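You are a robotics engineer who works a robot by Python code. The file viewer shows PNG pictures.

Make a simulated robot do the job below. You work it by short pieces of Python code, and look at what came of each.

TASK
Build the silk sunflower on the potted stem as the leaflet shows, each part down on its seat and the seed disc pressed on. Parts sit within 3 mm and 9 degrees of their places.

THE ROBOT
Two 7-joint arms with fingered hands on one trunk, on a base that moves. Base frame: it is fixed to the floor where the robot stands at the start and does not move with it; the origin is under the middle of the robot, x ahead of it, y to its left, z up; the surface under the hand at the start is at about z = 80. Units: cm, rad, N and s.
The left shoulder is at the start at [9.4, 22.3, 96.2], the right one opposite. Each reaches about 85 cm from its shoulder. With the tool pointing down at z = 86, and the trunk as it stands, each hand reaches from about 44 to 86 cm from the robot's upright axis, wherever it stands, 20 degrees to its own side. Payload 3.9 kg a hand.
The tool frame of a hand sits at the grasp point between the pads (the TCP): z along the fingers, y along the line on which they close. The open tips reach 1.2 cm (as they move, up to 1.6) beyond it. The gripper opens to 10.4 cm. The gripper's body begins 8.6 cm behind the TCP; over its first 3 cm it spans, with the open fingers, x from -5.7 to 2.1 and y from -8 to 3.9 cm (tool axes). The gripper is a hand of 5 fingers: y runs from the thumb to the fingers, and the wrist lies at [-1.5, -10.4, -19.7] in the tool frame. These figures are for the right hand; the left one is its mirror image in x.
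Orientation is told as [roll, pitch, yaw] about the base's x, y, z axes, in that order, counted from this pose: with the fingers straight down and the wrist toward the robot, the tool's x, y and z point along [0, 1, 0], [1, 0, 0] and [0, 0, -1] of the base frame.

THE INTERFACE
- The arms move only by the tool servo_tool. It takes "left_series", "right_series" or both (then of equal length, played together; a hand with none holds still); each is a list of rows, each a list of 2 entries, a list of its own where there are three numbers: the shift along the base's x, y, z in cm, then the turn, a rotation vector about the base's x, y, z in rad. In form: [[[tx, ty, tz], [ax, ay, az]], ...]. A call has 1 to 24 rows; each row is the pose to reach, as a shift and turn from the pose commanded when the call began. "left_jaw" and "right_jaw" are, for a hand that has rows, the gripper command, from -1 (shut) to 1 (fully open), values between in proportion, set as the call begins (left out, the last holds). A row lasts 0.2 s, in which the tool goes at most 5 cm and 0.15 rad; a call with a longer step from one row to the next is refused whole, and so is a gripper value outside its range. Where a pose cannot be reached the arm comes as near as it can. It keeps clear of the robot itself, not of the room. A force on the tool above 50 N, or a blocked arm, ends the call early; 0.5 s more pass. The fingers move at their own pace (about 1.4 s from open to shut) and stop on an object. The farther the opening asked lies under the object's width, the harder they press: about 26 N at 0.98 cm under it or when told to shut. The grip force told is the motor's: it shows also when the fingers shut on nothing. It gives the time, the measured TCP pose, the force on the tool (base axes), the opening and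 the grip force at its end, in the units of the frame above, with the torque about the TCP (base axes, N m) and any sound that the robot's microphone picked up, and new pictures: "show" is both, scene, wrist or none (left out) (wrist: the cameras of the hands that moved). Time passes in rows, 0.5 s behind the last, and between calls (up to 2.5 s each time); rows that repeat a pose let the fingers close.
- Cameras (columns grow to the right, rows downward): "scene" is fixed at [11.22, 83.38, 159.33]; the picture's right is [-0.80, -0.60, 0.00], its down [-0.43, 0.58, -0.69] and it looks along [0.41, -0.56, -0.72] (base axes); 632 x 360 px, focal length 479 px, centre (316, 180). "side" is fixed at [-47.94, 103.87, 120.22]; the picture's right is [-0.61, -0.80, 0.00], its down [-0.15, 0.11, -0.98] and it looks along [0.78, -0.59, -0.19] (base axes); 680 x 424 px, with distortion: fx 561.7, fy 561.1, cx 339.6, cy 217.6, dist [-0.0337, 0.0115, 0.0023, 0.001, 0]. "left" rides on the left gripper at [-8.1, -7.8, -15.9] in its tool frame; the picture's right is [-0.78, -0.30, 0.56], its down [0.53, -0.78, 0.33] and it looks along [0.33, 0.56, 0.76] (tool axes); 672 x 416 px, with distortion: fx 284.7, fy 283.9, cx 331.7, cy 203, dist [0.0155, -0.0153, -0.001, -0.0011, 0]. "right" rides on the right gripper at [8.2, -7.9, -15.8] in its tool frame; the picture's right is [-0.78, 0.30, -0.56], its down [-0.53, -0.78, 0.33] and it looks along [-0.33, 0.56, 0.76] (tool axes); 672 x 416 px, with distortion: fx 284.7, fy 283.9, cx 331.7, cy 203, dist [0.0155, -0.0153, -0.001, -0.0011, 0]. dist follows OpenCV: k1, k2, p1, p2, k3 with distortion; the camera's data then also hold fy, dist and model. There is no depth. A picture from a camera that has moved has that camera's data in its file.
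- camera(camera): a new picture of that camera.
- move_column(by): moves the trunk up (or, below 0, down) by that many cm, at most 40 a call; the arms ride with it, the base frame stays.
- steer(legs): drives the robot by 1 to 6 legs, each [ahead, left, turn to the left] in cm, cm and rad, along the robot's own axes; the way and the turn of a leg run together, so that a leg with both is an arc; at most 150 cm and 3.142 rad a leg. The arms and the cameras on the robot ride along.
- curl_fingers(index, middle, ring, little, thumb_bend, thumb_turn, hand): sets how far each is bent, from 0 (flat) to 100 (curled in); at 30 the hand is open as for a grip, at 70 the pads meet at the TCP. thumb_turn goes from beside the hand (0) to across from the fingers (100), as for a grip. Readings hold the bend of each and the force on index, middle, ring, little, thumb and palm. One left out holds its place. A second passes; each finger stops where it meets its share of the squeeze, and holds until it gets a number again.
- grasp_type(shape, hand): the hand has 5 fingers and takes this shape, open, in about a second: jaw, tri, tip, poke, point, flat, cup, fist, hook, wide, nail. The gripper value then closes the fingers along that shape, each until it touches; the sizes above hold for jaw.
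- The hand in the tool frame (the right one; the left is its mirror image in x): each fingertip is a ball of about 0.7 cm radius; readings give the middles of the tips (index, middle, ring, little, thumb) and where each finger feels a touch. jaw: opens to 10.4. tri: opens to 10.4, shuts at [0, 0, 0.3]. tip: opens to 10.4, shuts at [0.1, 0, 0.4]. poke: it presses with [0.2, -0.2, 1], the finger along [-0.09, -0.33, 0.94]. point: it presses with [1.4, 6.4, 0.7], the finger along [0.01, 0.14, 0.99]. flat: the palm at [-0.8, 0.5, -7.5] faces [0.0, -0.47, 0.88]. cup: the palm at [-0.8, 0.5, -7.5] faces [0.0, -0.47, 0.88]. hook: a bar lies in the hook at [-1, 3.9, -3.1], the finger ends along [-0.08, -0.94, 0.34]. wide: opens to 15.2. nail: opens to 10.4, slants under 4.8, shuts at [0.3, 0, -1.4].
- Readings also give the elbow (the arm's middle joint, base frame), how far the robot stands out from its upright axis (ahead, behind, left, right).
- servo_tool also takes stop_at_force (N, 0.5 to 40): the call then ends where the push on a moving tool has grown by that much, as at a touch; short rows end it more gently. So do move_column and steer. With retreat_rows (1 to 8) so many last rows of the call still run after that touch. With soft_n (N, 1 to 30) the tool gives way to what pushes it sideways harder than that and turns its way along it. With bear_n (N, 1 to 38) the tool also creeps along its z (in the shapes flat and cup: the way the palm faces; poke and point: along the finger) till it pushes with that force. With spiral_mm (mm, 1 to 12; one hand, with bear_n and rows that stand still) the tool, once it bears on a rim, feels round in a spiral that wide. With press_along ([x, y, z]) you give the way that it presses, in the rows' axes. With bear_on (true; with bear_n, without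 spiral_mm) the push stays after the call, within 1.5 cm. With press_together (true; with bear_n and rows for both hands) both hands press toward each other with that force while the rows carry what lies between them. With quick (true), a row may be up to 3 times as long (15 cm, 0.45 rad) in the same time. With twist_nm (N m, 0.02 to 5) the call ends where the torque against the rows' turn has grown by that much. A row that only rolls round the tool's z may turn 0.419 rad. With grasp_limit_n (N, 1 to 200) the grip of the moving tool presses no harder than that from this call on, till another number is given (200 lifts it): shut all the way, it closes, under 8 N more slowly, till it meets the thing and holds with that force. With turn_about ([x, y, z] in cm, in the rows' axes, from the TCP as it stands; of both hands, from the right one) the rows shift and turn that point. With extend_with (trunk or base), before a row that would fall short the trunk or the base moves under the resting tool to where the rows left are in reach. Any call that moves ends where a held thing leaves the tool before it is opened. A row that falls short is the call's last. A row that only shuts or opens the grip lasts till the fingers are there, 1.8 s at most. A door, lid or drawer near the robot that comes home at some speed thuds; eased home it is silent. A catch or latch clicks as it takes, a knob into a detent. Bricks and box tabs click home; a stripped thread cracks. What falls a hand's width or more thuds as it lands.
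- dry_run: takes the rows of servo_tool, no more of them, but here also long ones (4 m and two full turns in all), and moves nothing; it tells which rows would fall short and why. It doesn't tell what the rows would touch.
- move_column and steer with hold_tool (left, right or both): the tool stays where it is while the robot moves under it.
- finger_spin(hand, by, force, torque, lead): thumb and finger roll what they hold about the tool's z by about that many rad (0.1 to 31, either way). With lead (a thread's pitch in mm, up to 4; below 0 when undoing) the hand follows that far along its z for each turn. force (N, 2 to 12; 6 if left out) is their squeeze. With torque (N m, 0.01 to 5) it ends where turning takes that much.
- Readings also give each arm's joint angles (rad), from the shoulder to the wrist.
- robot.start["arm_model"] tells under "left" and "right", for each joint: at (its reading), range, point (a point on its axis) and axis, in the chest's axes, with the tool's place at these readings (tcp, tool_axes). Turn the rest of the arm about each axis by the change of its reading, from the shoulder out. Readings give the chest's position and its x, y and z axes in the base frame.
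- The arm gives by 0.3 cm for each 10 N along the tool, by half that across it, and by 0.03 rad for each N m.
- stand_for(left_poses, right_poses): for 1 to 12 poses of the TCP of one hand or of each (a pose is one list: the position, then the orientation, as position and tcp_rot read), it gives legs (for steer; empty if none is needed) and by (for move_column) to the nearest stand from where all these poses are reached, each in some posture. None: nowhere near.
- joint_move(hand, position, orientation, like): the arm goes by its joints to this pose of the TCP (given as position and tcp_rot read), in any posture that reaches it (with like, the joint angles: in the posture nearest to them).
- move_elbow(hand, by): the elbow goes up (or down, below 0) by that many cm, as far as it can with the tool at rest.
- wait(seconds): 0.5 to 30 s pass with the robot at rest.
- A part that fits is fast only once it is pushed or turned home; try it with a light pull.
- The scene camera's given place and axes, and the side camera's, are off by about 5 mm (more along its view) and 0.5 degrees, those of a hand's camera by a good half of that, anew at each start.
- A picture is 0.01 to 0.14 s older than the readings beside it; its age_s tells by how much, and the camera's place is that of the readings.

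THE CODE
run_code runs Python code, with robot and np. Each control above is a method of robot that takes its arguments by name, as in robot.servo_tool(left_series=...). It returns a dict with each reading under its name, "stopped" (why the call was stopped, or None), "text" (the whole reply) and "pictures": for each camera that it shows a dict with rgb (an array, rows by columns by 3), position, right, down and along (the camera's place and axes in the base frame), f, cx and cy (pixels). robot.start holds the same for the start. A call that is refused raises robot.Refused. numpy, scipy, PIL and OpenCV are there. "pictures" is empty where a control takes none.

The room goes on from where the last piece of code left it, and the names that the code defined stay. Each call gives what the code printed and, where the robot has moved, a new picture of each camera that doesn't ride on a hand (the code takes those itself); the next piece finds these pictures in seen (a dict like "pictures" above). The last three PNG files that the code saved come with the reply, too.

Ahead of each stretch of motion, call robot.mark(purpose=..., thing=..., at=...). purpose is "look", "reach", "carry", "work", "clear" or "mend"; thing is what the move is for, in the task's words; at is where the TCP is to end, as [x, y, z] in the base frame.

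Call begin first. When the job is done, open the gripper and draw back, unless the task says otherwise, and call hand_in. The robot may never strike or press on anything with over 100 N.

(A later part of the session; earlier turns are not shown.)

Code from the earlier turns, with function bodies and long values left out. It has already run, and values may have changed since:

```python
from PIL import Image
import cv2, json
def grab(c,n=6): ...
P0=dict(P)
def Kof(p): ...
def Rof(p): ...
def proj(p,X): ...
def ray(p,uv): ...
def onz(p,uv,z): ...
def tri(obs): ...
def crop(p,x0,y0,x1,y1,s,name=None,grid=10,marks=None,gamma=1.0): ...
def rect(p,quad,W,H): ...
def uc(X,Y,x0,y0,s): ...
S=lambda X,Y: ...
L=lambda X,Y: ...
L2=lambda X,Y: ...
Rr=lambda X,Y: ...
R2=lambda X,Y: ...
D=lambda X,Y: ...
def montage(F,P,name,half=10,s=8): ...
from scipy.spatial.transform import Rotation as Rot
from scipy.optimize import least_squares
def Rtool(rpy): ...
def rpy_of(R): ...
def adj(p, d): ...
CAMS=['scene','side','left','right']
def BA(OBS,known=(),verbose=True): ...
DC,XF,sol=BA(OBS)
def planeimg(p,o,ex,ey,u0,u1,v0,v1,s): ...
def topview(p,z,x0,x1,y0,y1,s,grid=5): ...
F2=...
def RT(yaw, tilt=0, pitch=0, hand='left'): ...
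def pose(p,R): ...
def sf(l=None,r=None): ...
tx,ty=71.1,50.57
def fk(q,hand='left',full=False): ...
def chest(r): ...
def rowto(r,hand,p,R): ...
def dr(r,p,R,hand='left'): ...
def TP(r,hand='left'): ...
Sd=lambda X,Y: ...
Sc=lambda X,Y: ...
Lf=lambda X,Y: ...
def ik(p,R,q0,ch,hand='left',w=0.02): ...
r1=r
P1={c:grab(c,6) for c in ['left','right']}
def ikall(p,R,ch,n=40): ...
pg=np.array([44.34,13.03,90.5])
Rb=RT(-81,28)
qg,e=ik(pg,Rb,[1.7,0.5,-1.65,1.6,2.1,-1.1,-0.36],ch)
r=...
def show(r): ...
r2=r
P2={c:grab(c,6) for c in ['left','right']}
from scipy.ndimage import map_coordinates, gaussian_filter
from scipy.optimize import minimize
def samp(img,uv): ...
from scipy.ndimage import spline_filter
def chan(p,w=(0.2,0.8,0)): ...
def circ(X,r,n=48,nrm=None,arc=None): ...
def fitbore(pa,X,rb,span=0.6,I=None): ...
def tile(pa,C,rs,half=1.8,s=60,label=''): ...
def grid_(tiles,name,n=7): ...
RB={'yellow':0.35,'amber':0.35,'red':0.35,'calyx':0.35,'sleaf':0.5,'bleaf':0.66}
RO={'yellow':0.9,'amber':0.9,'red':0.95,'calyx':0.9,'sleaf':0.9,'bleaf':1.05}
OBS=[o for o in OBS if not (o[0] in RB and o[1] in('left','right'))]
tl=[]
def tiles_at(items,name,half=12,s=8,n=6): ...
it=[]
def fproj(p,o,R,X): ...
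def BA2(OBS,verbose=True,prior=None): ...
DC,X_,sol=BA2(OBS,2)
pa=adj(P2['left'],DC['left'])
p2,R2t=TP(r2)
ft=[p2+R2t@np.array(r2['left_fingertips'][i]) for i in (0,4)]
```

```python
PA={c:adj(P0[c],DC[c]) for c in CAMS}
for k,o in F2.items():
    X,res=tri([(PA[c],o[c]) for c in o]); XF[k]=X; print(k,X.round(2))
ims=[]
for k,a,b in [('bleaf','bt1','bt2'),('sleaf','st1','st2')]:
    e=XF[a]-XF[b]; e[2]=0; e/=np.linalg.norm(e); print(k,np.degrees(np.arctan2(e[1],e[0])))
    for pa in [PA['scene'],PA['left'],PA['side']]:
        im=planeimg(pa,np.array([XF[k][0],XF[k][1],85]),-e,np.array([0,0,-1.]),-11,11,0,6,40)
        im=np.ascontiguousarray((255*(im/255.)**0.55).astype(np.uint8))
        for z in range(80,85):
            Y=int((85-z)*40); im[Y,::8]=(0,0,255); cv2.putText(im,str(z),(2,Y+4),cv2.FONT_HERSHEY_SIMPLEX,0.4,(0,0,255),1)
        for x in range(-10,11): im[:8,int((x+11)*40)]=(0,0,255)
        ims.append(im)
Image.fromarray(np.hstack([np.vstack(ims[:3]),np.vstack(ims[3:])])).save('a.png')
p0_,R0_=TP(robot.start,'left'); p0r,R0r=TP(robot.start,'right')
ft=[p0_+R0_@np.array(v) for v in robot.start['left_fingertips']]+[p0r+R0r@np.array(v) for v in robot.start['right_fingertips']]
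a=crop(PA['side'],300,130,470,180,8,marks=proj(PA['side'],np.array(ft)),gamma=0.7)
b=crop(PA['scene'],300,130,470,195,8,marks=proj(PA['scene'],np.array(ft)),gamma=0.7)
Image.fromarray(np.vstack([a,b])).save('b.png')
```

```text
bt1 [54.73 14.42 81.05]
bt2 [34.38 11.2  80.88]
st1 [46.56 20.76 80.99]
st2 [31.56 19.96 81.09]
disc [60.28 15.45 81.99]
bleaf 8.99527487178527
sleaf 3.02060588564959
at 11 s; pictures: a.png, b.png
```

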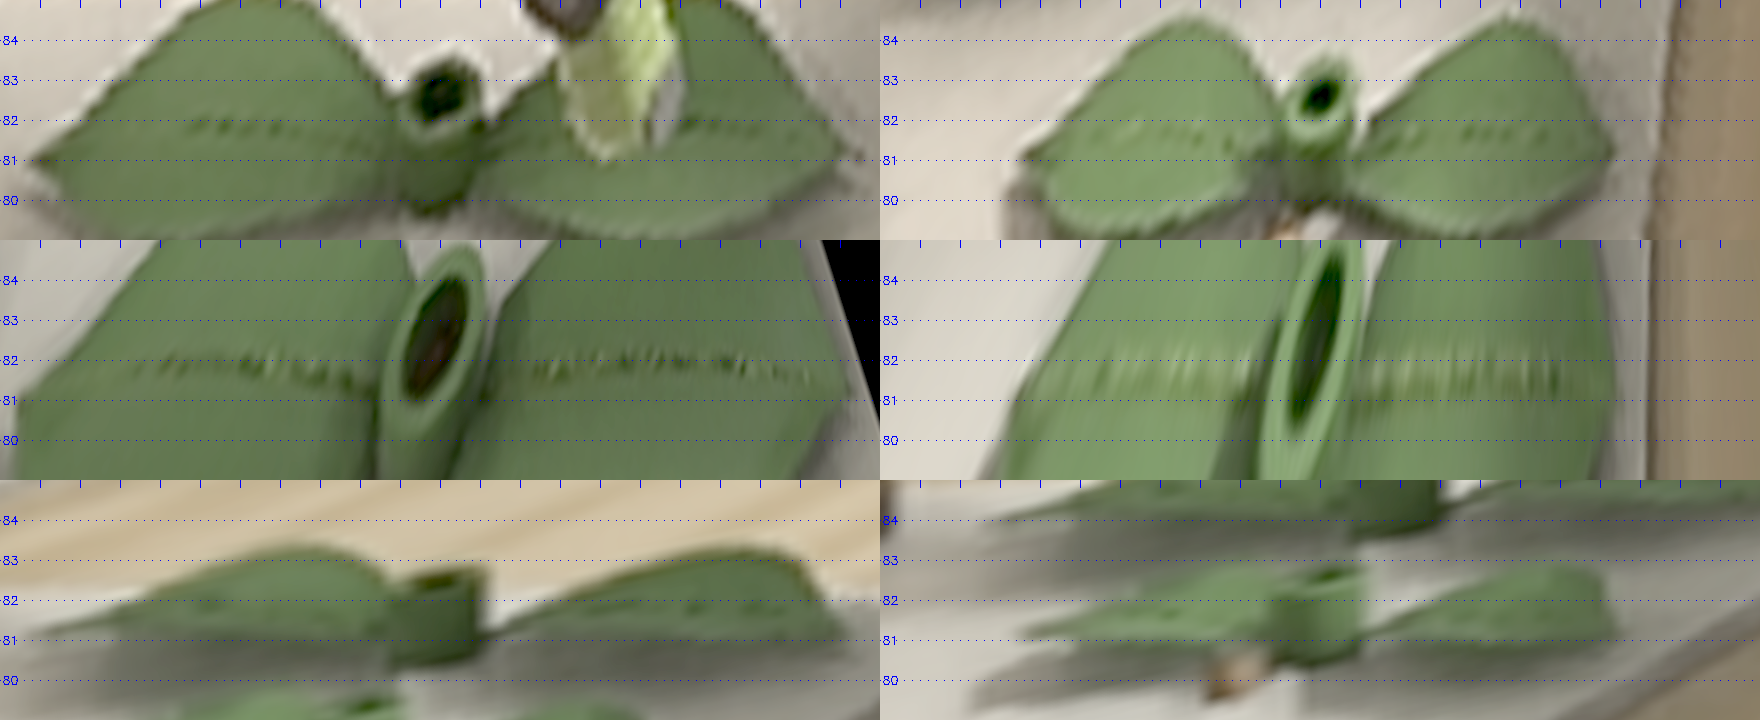

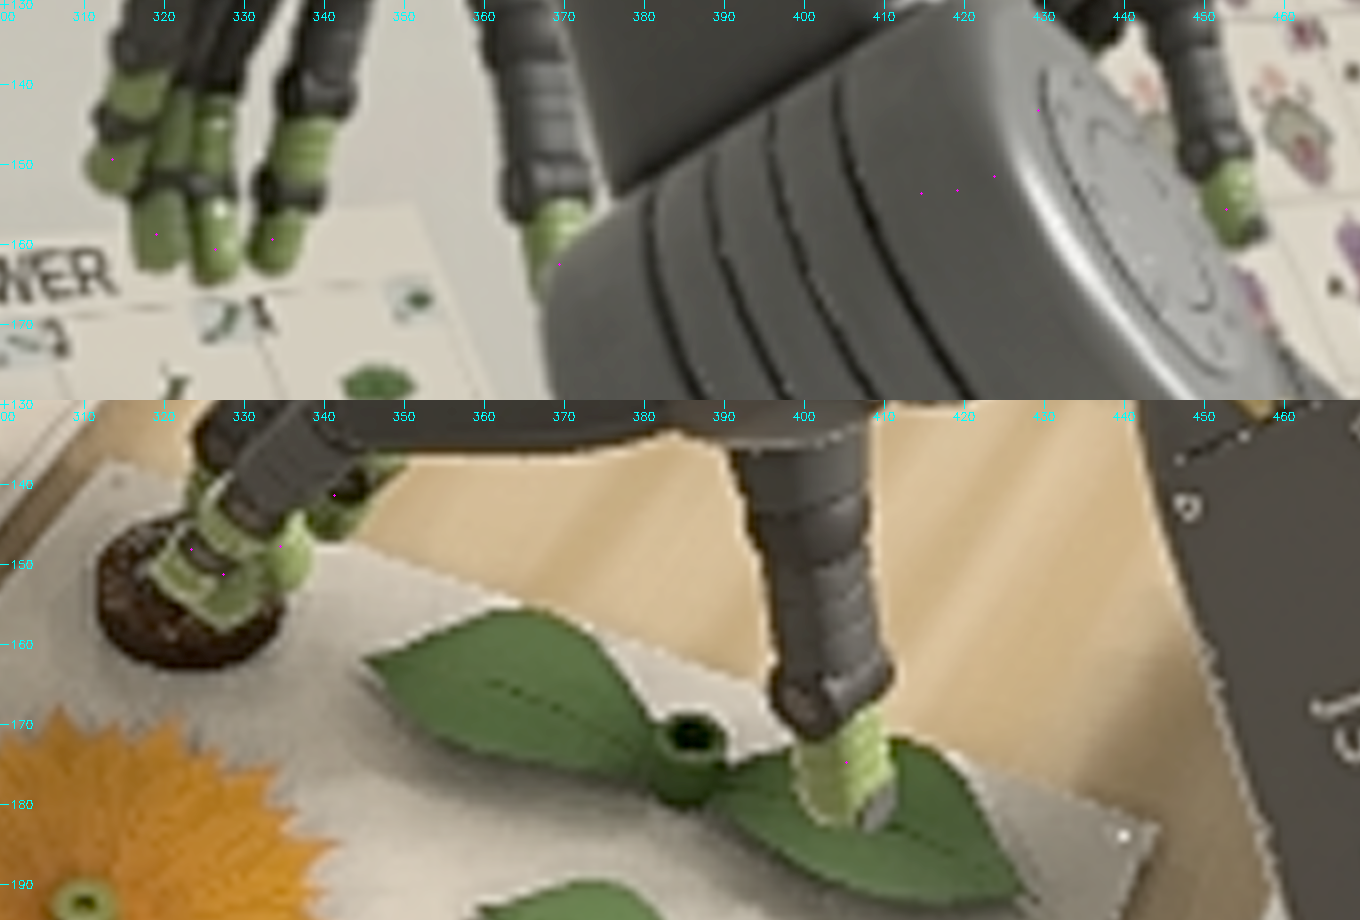

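```python
from scipy.interpolate import PchipInterpolator
CMD=[pg.copy(),Rb.copy()]
def jaw(w): return float(np.clip(2*w/10.4-1,-1,1))
def rows_for(wps,vmax=4.0,wmax=0.13,n=None,ease=True):
    # wps: list of (p,R); smooth path from CMD
    ps=[CMD[0]]+[np.array(w[0],float) for w in wps]; Rs=[CMD[1]]+[w[1] for w in wps]
    rv=[np.zeros(3)]
    for R in Rs[1:]:
        v=Rot.from_matrix(R@CMD[1].T).as_rotvec(); a=np.linalg.norm(v)
        if a>1e-6:
            alt=v*(1-2*np.pi/a)
            if np.linalg.norm(alt-rv[-1])<np.linalg.norm(v-rv[-1]): v=alt
        rv.append(v)
    Y=np.hstack([np.array(ps)-CMD[0],np.array(rv)])
    seg=np.maximum(np.maximum(np.linalg.norm(np.diff(Y[:,:3],axis=0),axis=1)/vmax,np.linalg.norm(np.diff(Y[:,3:],axis=0),axis=1)/wmax),1e-3)
    s=np.concatenate([[0],np.cumsum(seg)]); f=PchipInterpolator(s,Y)
    sd=np.linspace(0,s[-1],600); Yd=f(sd)
    dl=np.maximum(np.linalg.norm(np.diff(Yd[:,:3],axis=0),axis=1)/vmax,np.linalg.norm(np.diff(Yd[:,3:],axis=0),axis=1)/wmax)+1e-9
    L_=np.concatenate([[0],np.cumsum(dl)])
    if n is None: n=int(np.ceil(L_[-1]+(1.5 if ease else 0)))
    n=max(n,1); w=np.ones(n)
    if ease and n>=4: w[0]=0.5; w[-1]=0.35; w[-2]=0.75
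    u=np.cumsum(w)/w.sum()*L_[-1]; out=f(np.interp(u,L_,sd)); out[-1]=Y[-1]
    return [[list(map(float,y[:3])),list(map(float,y[3:]))] for y in out]
def play(rows,hold=0,**kw):
    global r
    rows=rows+[rows[-1]]*hold
    r=robot.servo_tool(left_series=rows,**kw)
    if r['stopped'] is None and 'bear_n' not in kw and 'soft_n' not in kw:
        CMD[0]=CMD[0]+np.array(rows[-1][0]); CMD[1]=Rot.from_rotvec(rows[-1][1]).as_matrix()@CMD[1]
    else: CMD[0],CMD[1]=TP(r)
    show(r); return r
def go(wps,vmax=4.0,wmax=0.13,n=None,hold=0,ease=True,**kw): return play(rows_for(wps,vmax,wmax,n,ease),hold,**kw)
def check(wps,**kw):
    rows=rows_for(wps,**kw); print(len(rows),'rows:',robot.dry_run(left_series=rows[:24])['text'].split('\n')[0]); return rows
def lcam(n=5):
    p=grab('left',n); return p,adj(p,DC['left'])
def tips(r):
    p,R=TP(r); return np.array([p+R@np.array(r['left_fingertips'][i]) for i in (0,4)])
hub=np.array([44.60,12.85,82.62])
tgt=hub+[0,0,-0.75]-Rb@[0,0,0.55]
robot.mark(purpose='reach',thing='large leaf pair',at=[float(v) for v in tgt])
go([(tgt+[0,0,3],Rb),(tgt,Rb)],n=7,left_jaw=jaw(3.3))
print(tips(r).round(2),tips(r).mean(0).round(2))
r3=r; p3,pa=lcam(); C,uv,s_=fitbore(pa,hub,0.66,0.4); print(C,s_)
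crop(pa,270,170,420,340,7,'a.png',marks=np.vstack([proj(pa,tips(r)),proj(pa,circ(C,0.66,16)),proj(pa,circ(C,1.05,16)),proj(pa,circ(C-[0,0,2],1.05,16))]),gamma=0.7)
```

```text
stop: None | t 13.2 pos [44.76, 12.76, 82.33] rot [-0.489, 0.002, -1.415] F [-0.3, 0.3, -0.7] T [0.01, 0.0, -0.03]
  w 2.9 grip 0.1 ff [0.0, 0.0, 0.1, 0.0, 0.0, 0.1] idx [0.0, 2.28, 0.45] thumb [-0.04, -2.38, 0.25] q [1.552, 0.456, -1.623, 1.553, 2.128, -0.995, -0.386] elbow [38.57, 50.75, 102.9]
  > left joints allow a turn about the tool's z of: [1.396, -3.491]
[[44.9  10.48 81.93]
 [44.24 15.09 82.13]] [44.57 12.78 82.03]
[44.52518581 13.0711093  82.62      ] 1.0505940826871676
at 13 s; pictures: scene, side, a.png
```

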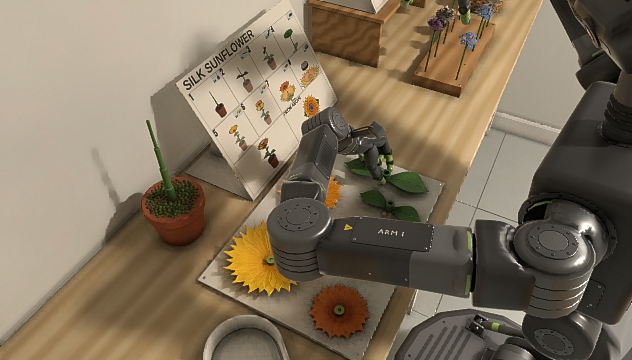

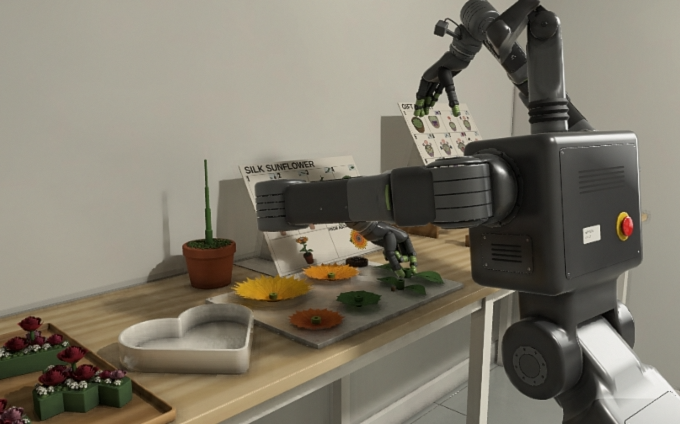

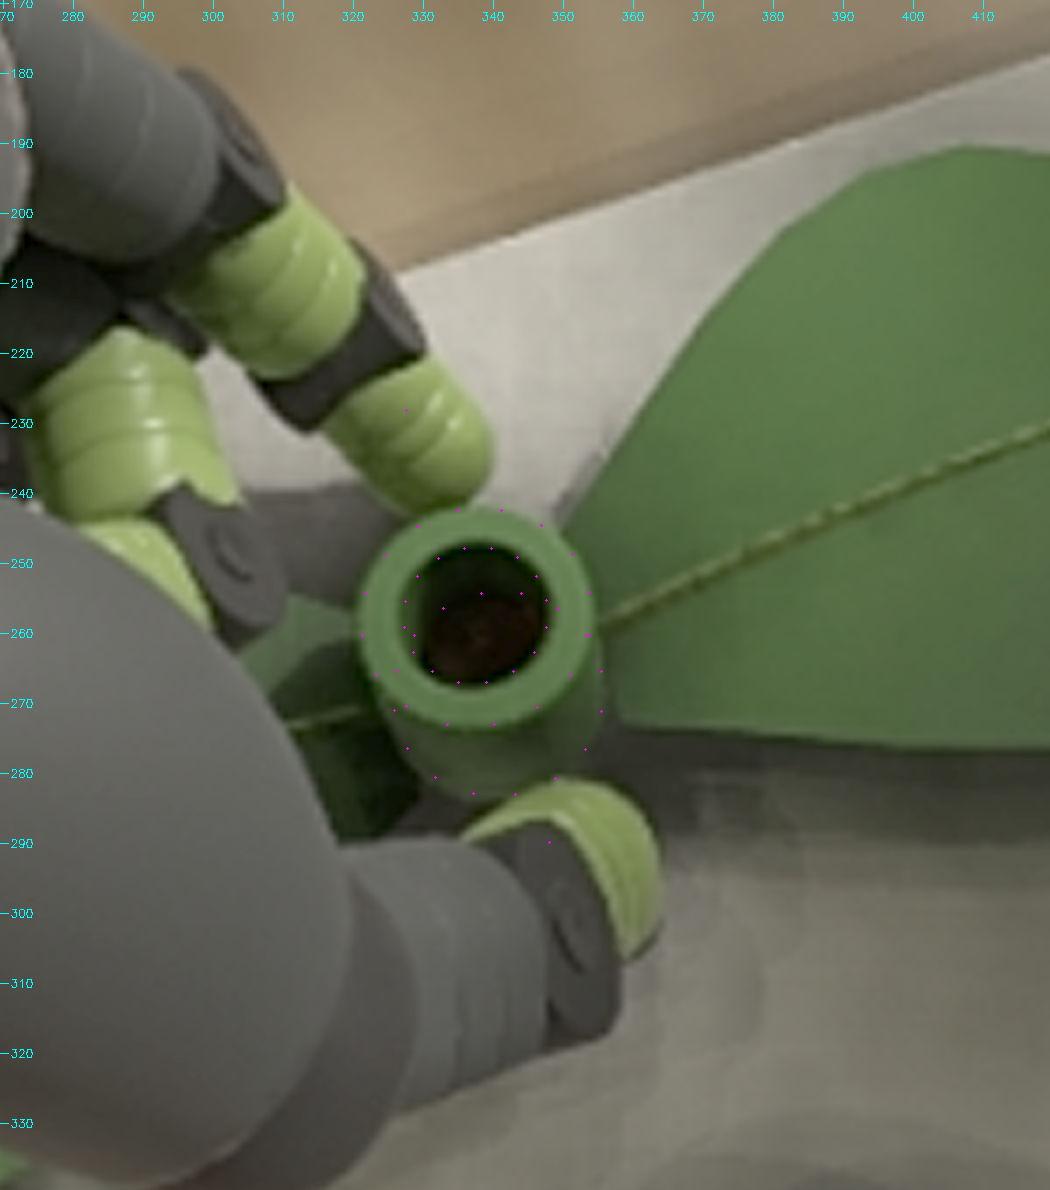

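```python
rc=robot.camera(camera='left'); print(rc['text']); print(rc.keys())
print(p3['position'],P2['left']['position'])
pr=grab('right',5)
a=crop(adj(P2['right'],DC['right']),60,200,260,380,4,gamma=0.7); b=crop(pr,60,200,260,380,4,gamma=0.7)
Image.fromarray(np.hstack([a,b])).save('a.png')
ps=grab('scene',5)
a=crop(P0['scene'],340,130,450,230,7,gamma=0.7); b=crop(ps,340,130,450,230,7,gamma=0.7)
Image.fromarray(np.hstack([a,b])).save('b.png')
C,uv,s_=fitbore(pa,XF['sleaf'],0.5,0.4); print(C,uv,s_)
crop(pa,300,180,600,416,4.5,'c.png',grid=20,marks=proj(pa,np.array(list(XF.values()))))
```

```text
taken
dict_keys(['stopped', 'text', 'taken', 'pictures'])
[ 43.83  20.52 100.14] [ 43.36  20.56 108.1 ]
[38.87785098 20.5870788  82.58211733] [475.91337171 378.71619221] 0.9419665218016227
Traceback (most recent call last):
  File "code23", line 11, in <module>
    crop(pa,300,180,600,416,4.5,'c.png',grid=20,marks=proj(pa,np.array(list(XF.values()))))
    ~~~~^^^^^^^^^^^^^^^^^^^^^^^^^^^^^^^^^^^^^^^^^^^^^^^^^^^^^^^^^^^^^^^^^^^^^^^^^^^^^^^^^^^
  File "code2", line 46, in crop
    cv2.circle(im,(int(round((m[0]-x0+0.5)*s-0.5)),int(round((m[1]-y0+0.5)*s-0.5))),1,(255,0,255),-1)
    ~~~~~~~~~~^^^^^^^^^^^^^^^^^^^^^^^^^^^^^^^^^^^^^^^^^^^^^^^^^^^^^^^^^^^^^^^^^^^^^^^^^^^^^^^^^^^^^^^
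cv2.error: OpenCV(4.12.0) :-1: error: (-5:Bad argument) in function 'circle'
> Overload resolution failed:
>  - Can't parse 'center'. Sequence item with index 0 has a wrong type
>  - Can't parse 'center'. Sequence item with index 0 has a wrong type
at 13 s; pictures: a.png, b.png
```

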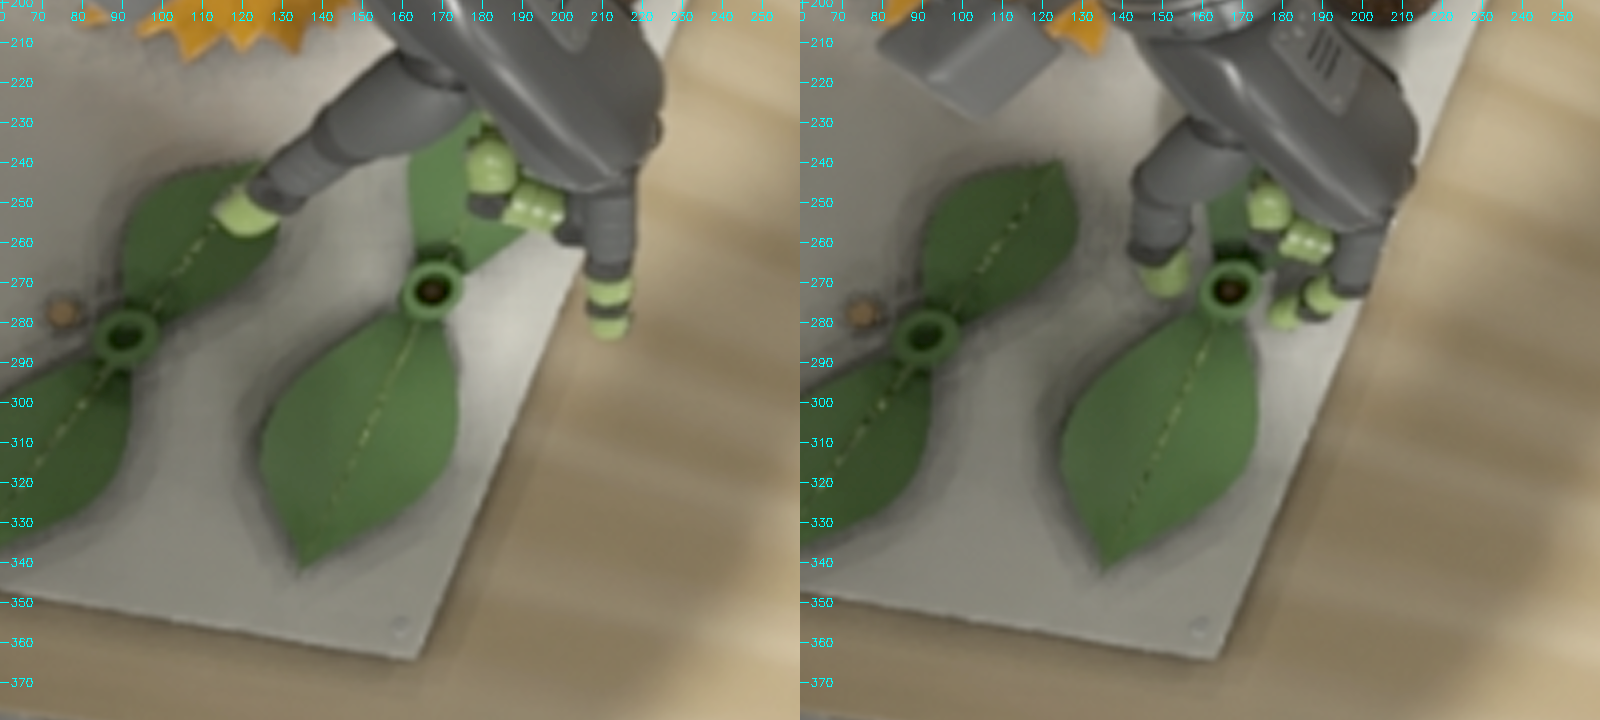

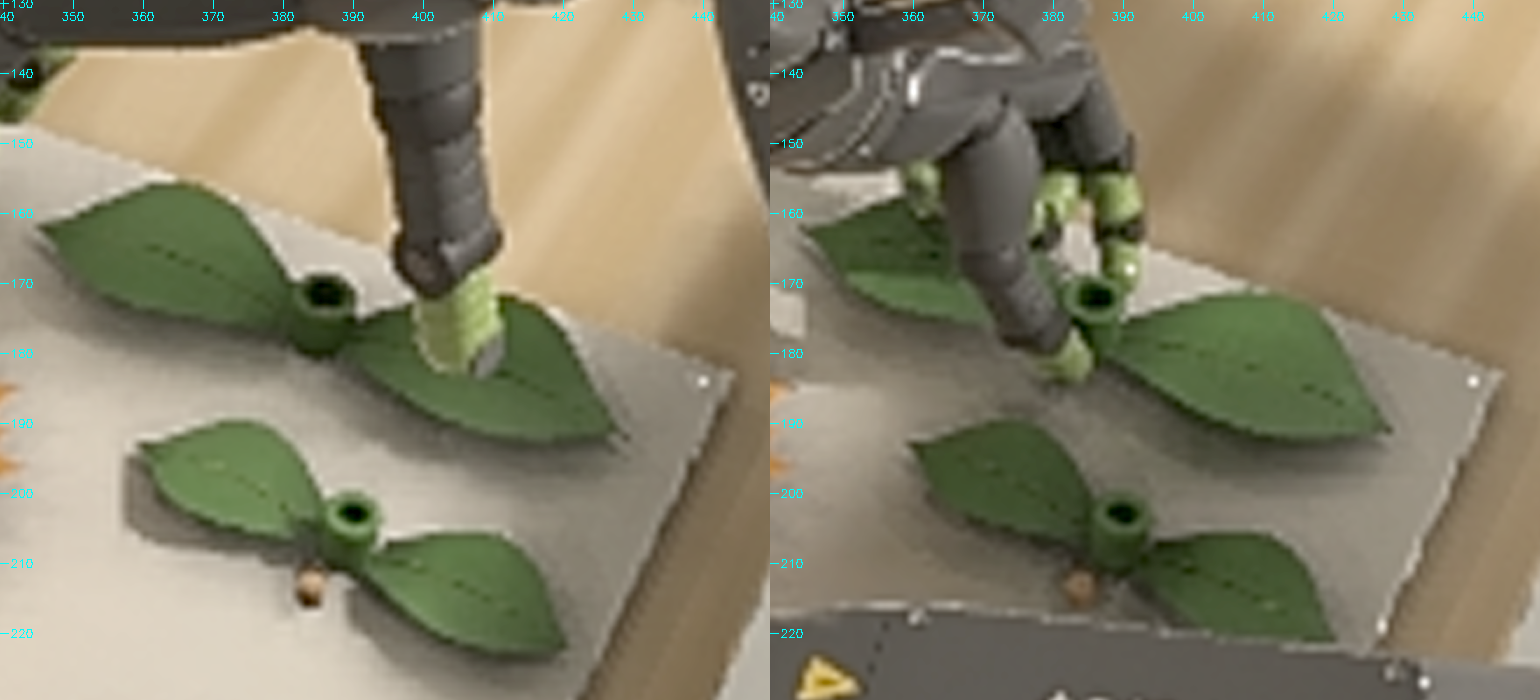

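```python
_crop=crop
def crop(p,x0,y0,x1,y1,s,name=None,grid=10,marks=None,gamma=1.0):
    if marks is not None: marks=[m for m in np.atleast_2d(marks) if abs(m[0])<2000 and abs(m[1])<2000]
    return _crop(p,x0,y0,x1,y1,s,name,grid,marks,gamma)
Z=[[0.,0.,0.],[0.,0.,0.]]
play([Z]*3,left_jaw=-1,grasp_limit_n=10)
r4=r; p4,pa4=lcam()
if 1.5<r['left_gripper_width']<2.4:
    robot.mark(purpose='carry',thing='large leaf pair',at=[tx,ty,94.5])
    go([(CMD[0]+[0,0,2],Rb),(CMD[0]+[0,0,6],Rb)],vmax=1.8)
r5=r; p5,pa5=lcam()
a=crop(pa4,270,170,420,340,5,gamma=0.7); b=crop(pa5,270,170,420,340,5,gamma=0.7)
Image.fromarray(np.hstack([a,b])).save('a.png')
crop(pa5,0,0,672,416,2,'b.png',grid=40)
```

```text
stop: None | t 15.2 pos [44.74, 12.77, 82.34] rot [-0.489, 0.002, -1.413] F [-1.5, -0.5, 0.5] T [0.01, -0.01, 0.02]
  w 1.58 grip 4.6 ff [4.4, 0.0, 0.1, 0.0, 4.1, 0.0] idx [-0.09, 1.57, 0.4] thumb [-0.1, -1.56, 0.31] q [1.552, 0.456, -1.623, 1.553, 2.128, -0.997, -0.386] elbow [38.57, 50.75, 102.9]
  > left_touch: [[0.1, 1.01, 0.27], -, -, -, [0.24, -1.13, 0.24]]
  > left joints allow a turn about the tool's z of: [1.396, -3.491]
stop: None | t 16.6 pos [44.89, 13.02, 88.41] rot [-0.489, 0.002, -1.413] F [0.5, 0.7, -0.5] T [-0.01, -0.02, -0.01]
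  w 1.58 grip 4.4 ff [4.0, 0.1, 0.0, 0.0, 3.9, 0.1] idx [-0.09, 1.57, 0.4] thumb [-0.1, -1.56, 0.31] q [1.648, 0.469, -1.576, 1.585, 2.175, -1.063, -0.312] elbow [38.8, 51.18, 106.25]
  > left_touch: [[0.17, 1.03, 0.29], -, -, -, [0.2, -1.1, 0.2]]
  > left joints allow a turn about the tool's z of: [1.396, -3.316]
at 17 s; pictures: scene, side, a.png, b.png
```

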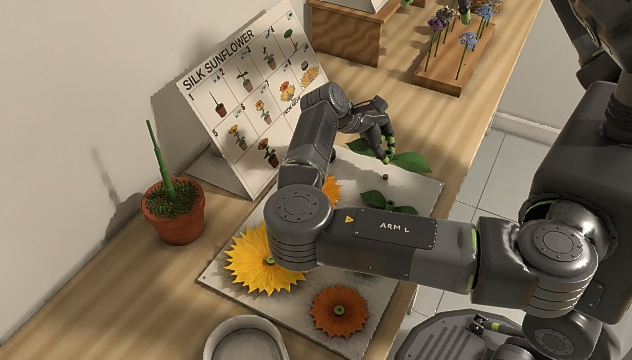

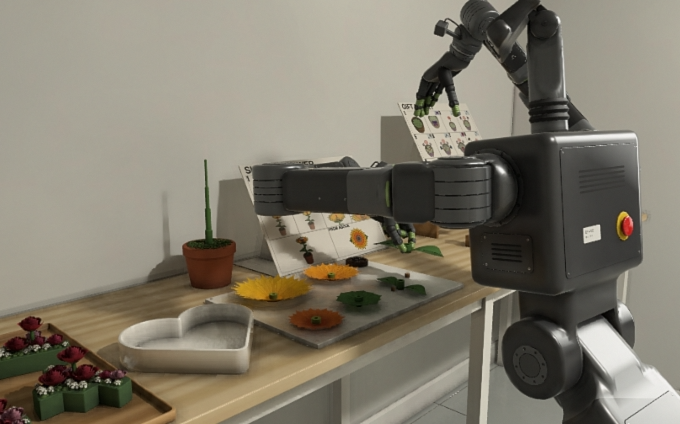

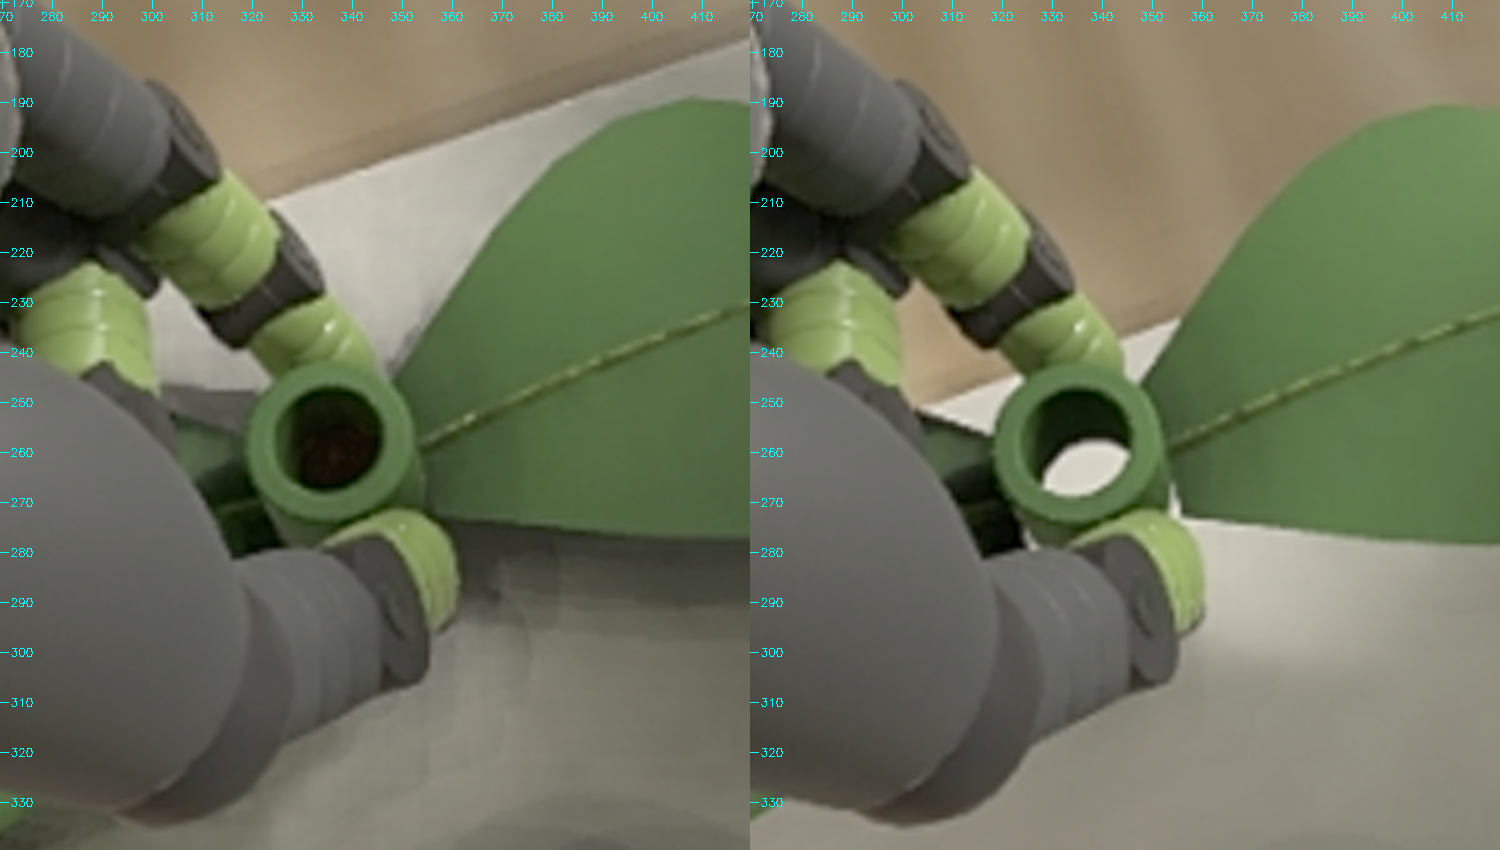

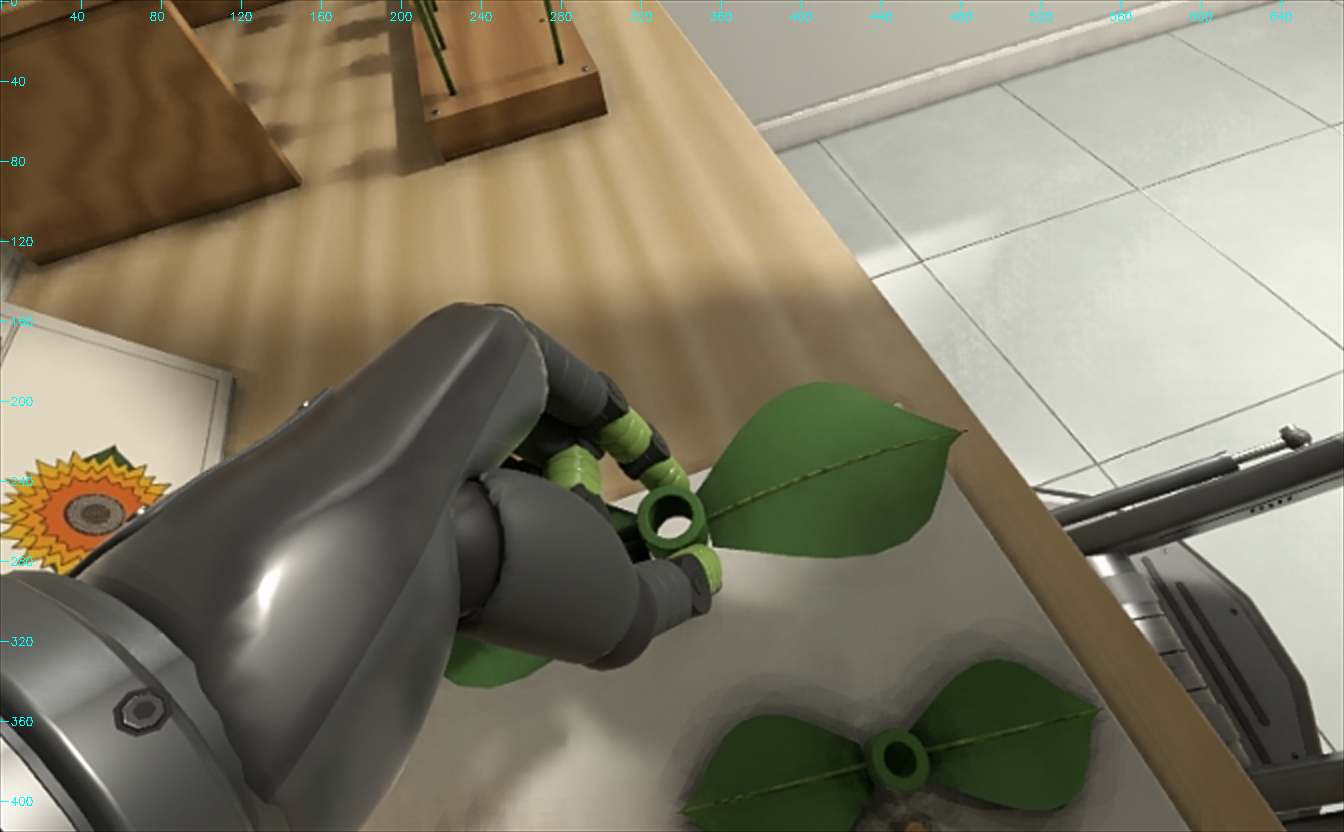

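```python
for nm,p,pa_ in [('3',p3,pa),('5',p5,pa5)]:
    C,uv,s_=fitbore(pa_,XF['sleaf'],0.5,0.4); print(nm,C.round(2)); OBS.append(('sleaf','left',p,uv,0.25))
T=XF['tip']; R25=RT(25,28)
d25=np.array([np.cos(np.radians(25)),np.sin(np.radians(25)),0]); l25=np.array([-d25[1],d25[0],0])
pre=np.array([T[0],T[1],112.8])-5.5*d25+1.5*l25
wps=[([47,21,100],RT(-60,28)),([55,37,111],RT(-15,28)),(pre,R25)]
rows=check(wps,vmax=4.2)
robot.mark(purpose='carry',thing='large leaf pair',at=[float(T[0]),float(T[1]),94.3])
if len(rows)<=23: play(rows)
r6=r; p6,pa6=lcam()
crop(pa6,0,0,672,416,2.2,'a.png',grid=40,marks=proj(pa6,np.array(list(XF.values()))))
```

```text
3 [38.88 20.59 82.58]
5 [38.98 20.52 82.58]
17 rows: every row is in reach
stop: None | t 21.2 pos [65.65, 49.69, 112.82] rot [-0.491, 0.002, 0.431] F [-0.4, -0.5, -1.0] T [-0.01, -0.02, -0.02]
  w 1.59 grip 4.1 ff [3.5, 0.1, 0.0, 0.0, 3.3, 0.1] idx [-0.09, 1.57, 0.4] thumb [-0.12, -1.61, 0.34] q [2.3, 0.986, -1.751, 1.381, 1.614, -1.183, 1.018] elbow [25.05, 64.25, 118.14]
  > left_touch: [[0.12, 0.97, 0.33], -, -, -, [0.15, -0.96, 0.2]]
  > left joints allow a turn about the tool's z of: [1.745, -1.571]
at 21 s; pictures: scene, side, a.png
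```

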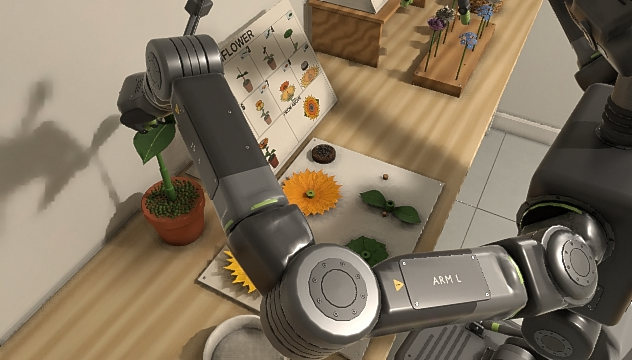

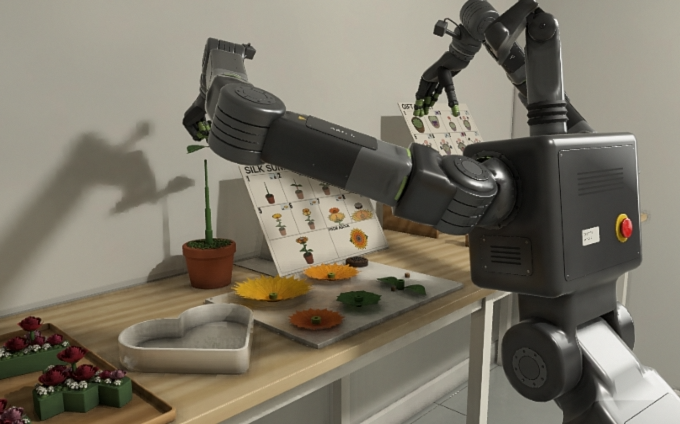

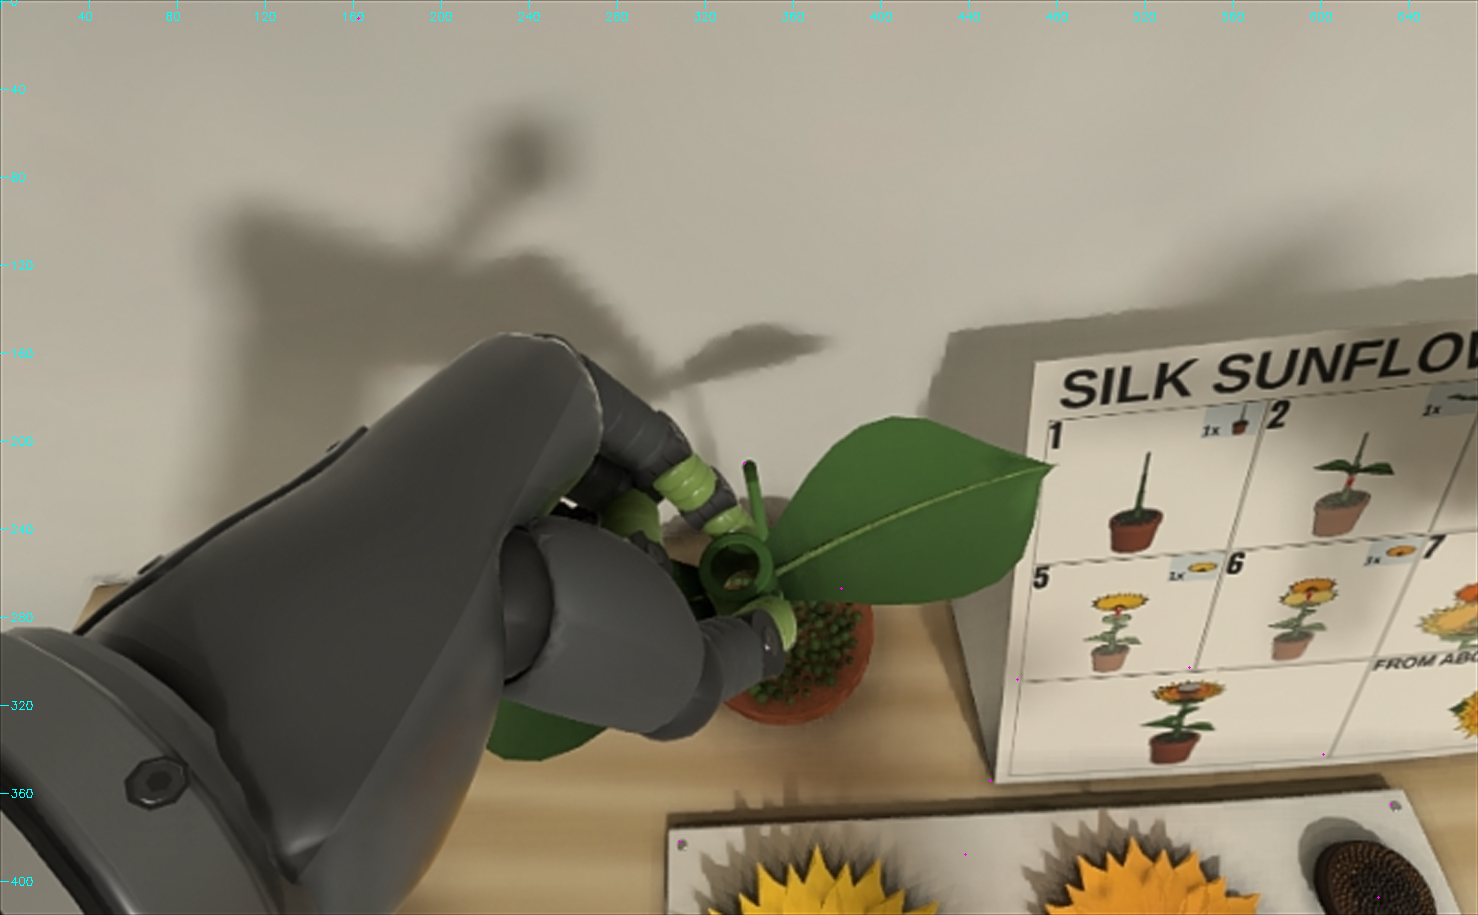

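```python
it=[(k,p6,proj(pa6,XF[k])[0]) for k in ['tip','lf1','lf2','lf3','lf4','sc1','sc2']]
it+= [('sc3-5',p5,proj(pa5,XF['sc3'])[0]),('peg-5',p5,proj(pa5,XF['peg'])[0])]
tiles_at(it,'b.png',half=12,s=12,n=5)
crop(pa6,300,195,380,305,10,'a.png',gamma=0.6)
Tm=np.eye(4)
def tcp_of(p):
    # tool pose belonging to a (raw) left picture
    Rc=Rof(p); U,_,Vt=np.linalg.svd(Rc); Rc=U@Vt
    R=Rc.T@MR; return p['position']-R@MP,R
p_,R_=TP(robot.start); pp=robot.start['pictures'].get('left',P0['left']); U,_,Vt=np.linalg.svd(Rof(pp)); MR=(U@Vt)@R_; MP=R_.T@(pp['position']-p_); print(MP,MR)
for nm,p,rr in [('1',P1['left'],r1),('2',P2['left'],r2),('3',p3,r3),('4',p4,r4),('5',p5,r5),('6',p6,r6)]:
    a,b=tcp_of(p); print(nm,a.round(2),rpy_of(b).round(4),rr['left_position'],rr['left_tcp_rot'])
print(CMD[0],rpy_of(CMD[1]))
```

```text
[ -8.13501654  -7.65772235 -15.77801617] [[-0.77481655 -0.29353841  0.5599058 ]
 [ 0.53464883 -0.77688166  0.33257408]
 [ 0.33735728  0.55703688  0.75888074]]
1 [ 39.43  53.07 120.1 ] [-0.0038  0.0035 -0.0041] [39.71, 53.12, 120.21] [-0.001, 0.002, -0.003]
2 [44.28 13.03 90.32] [-0.491   0.0043 -1.4148] [44.34, 12.99, 90.45] [-0.489, 0.002, -1.413]
3 [44.71 13.   82.35] [-0.493   0.0052 -1.4144] [44.76, 12.76, 82.33] [-0.489, 0.002, -1.415]
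4 [44.69 13.   82.36] [-0.4931  0.0055 -1.4142] [44.74, 12.77, 82.34] [-0.489, 0.002, -1.413]
5 [44.86 13.04 88.34] [-0.4919  0.005  -1.414 ] [44.89, 13.02, 88.41] [-0.489, 0.002, -1.413]
6 [ 65.43  49.73 112.79] [-0.4955  0.0019  0.4298] [65.65, 49.69, 112.82] [-0.491, 0.002, 0.431]
[ 65.86132253  49.70583039 112.8       ] [-0.48869219  0.          0.43633231]
at 21 s; pictures: b.png, a.png
```

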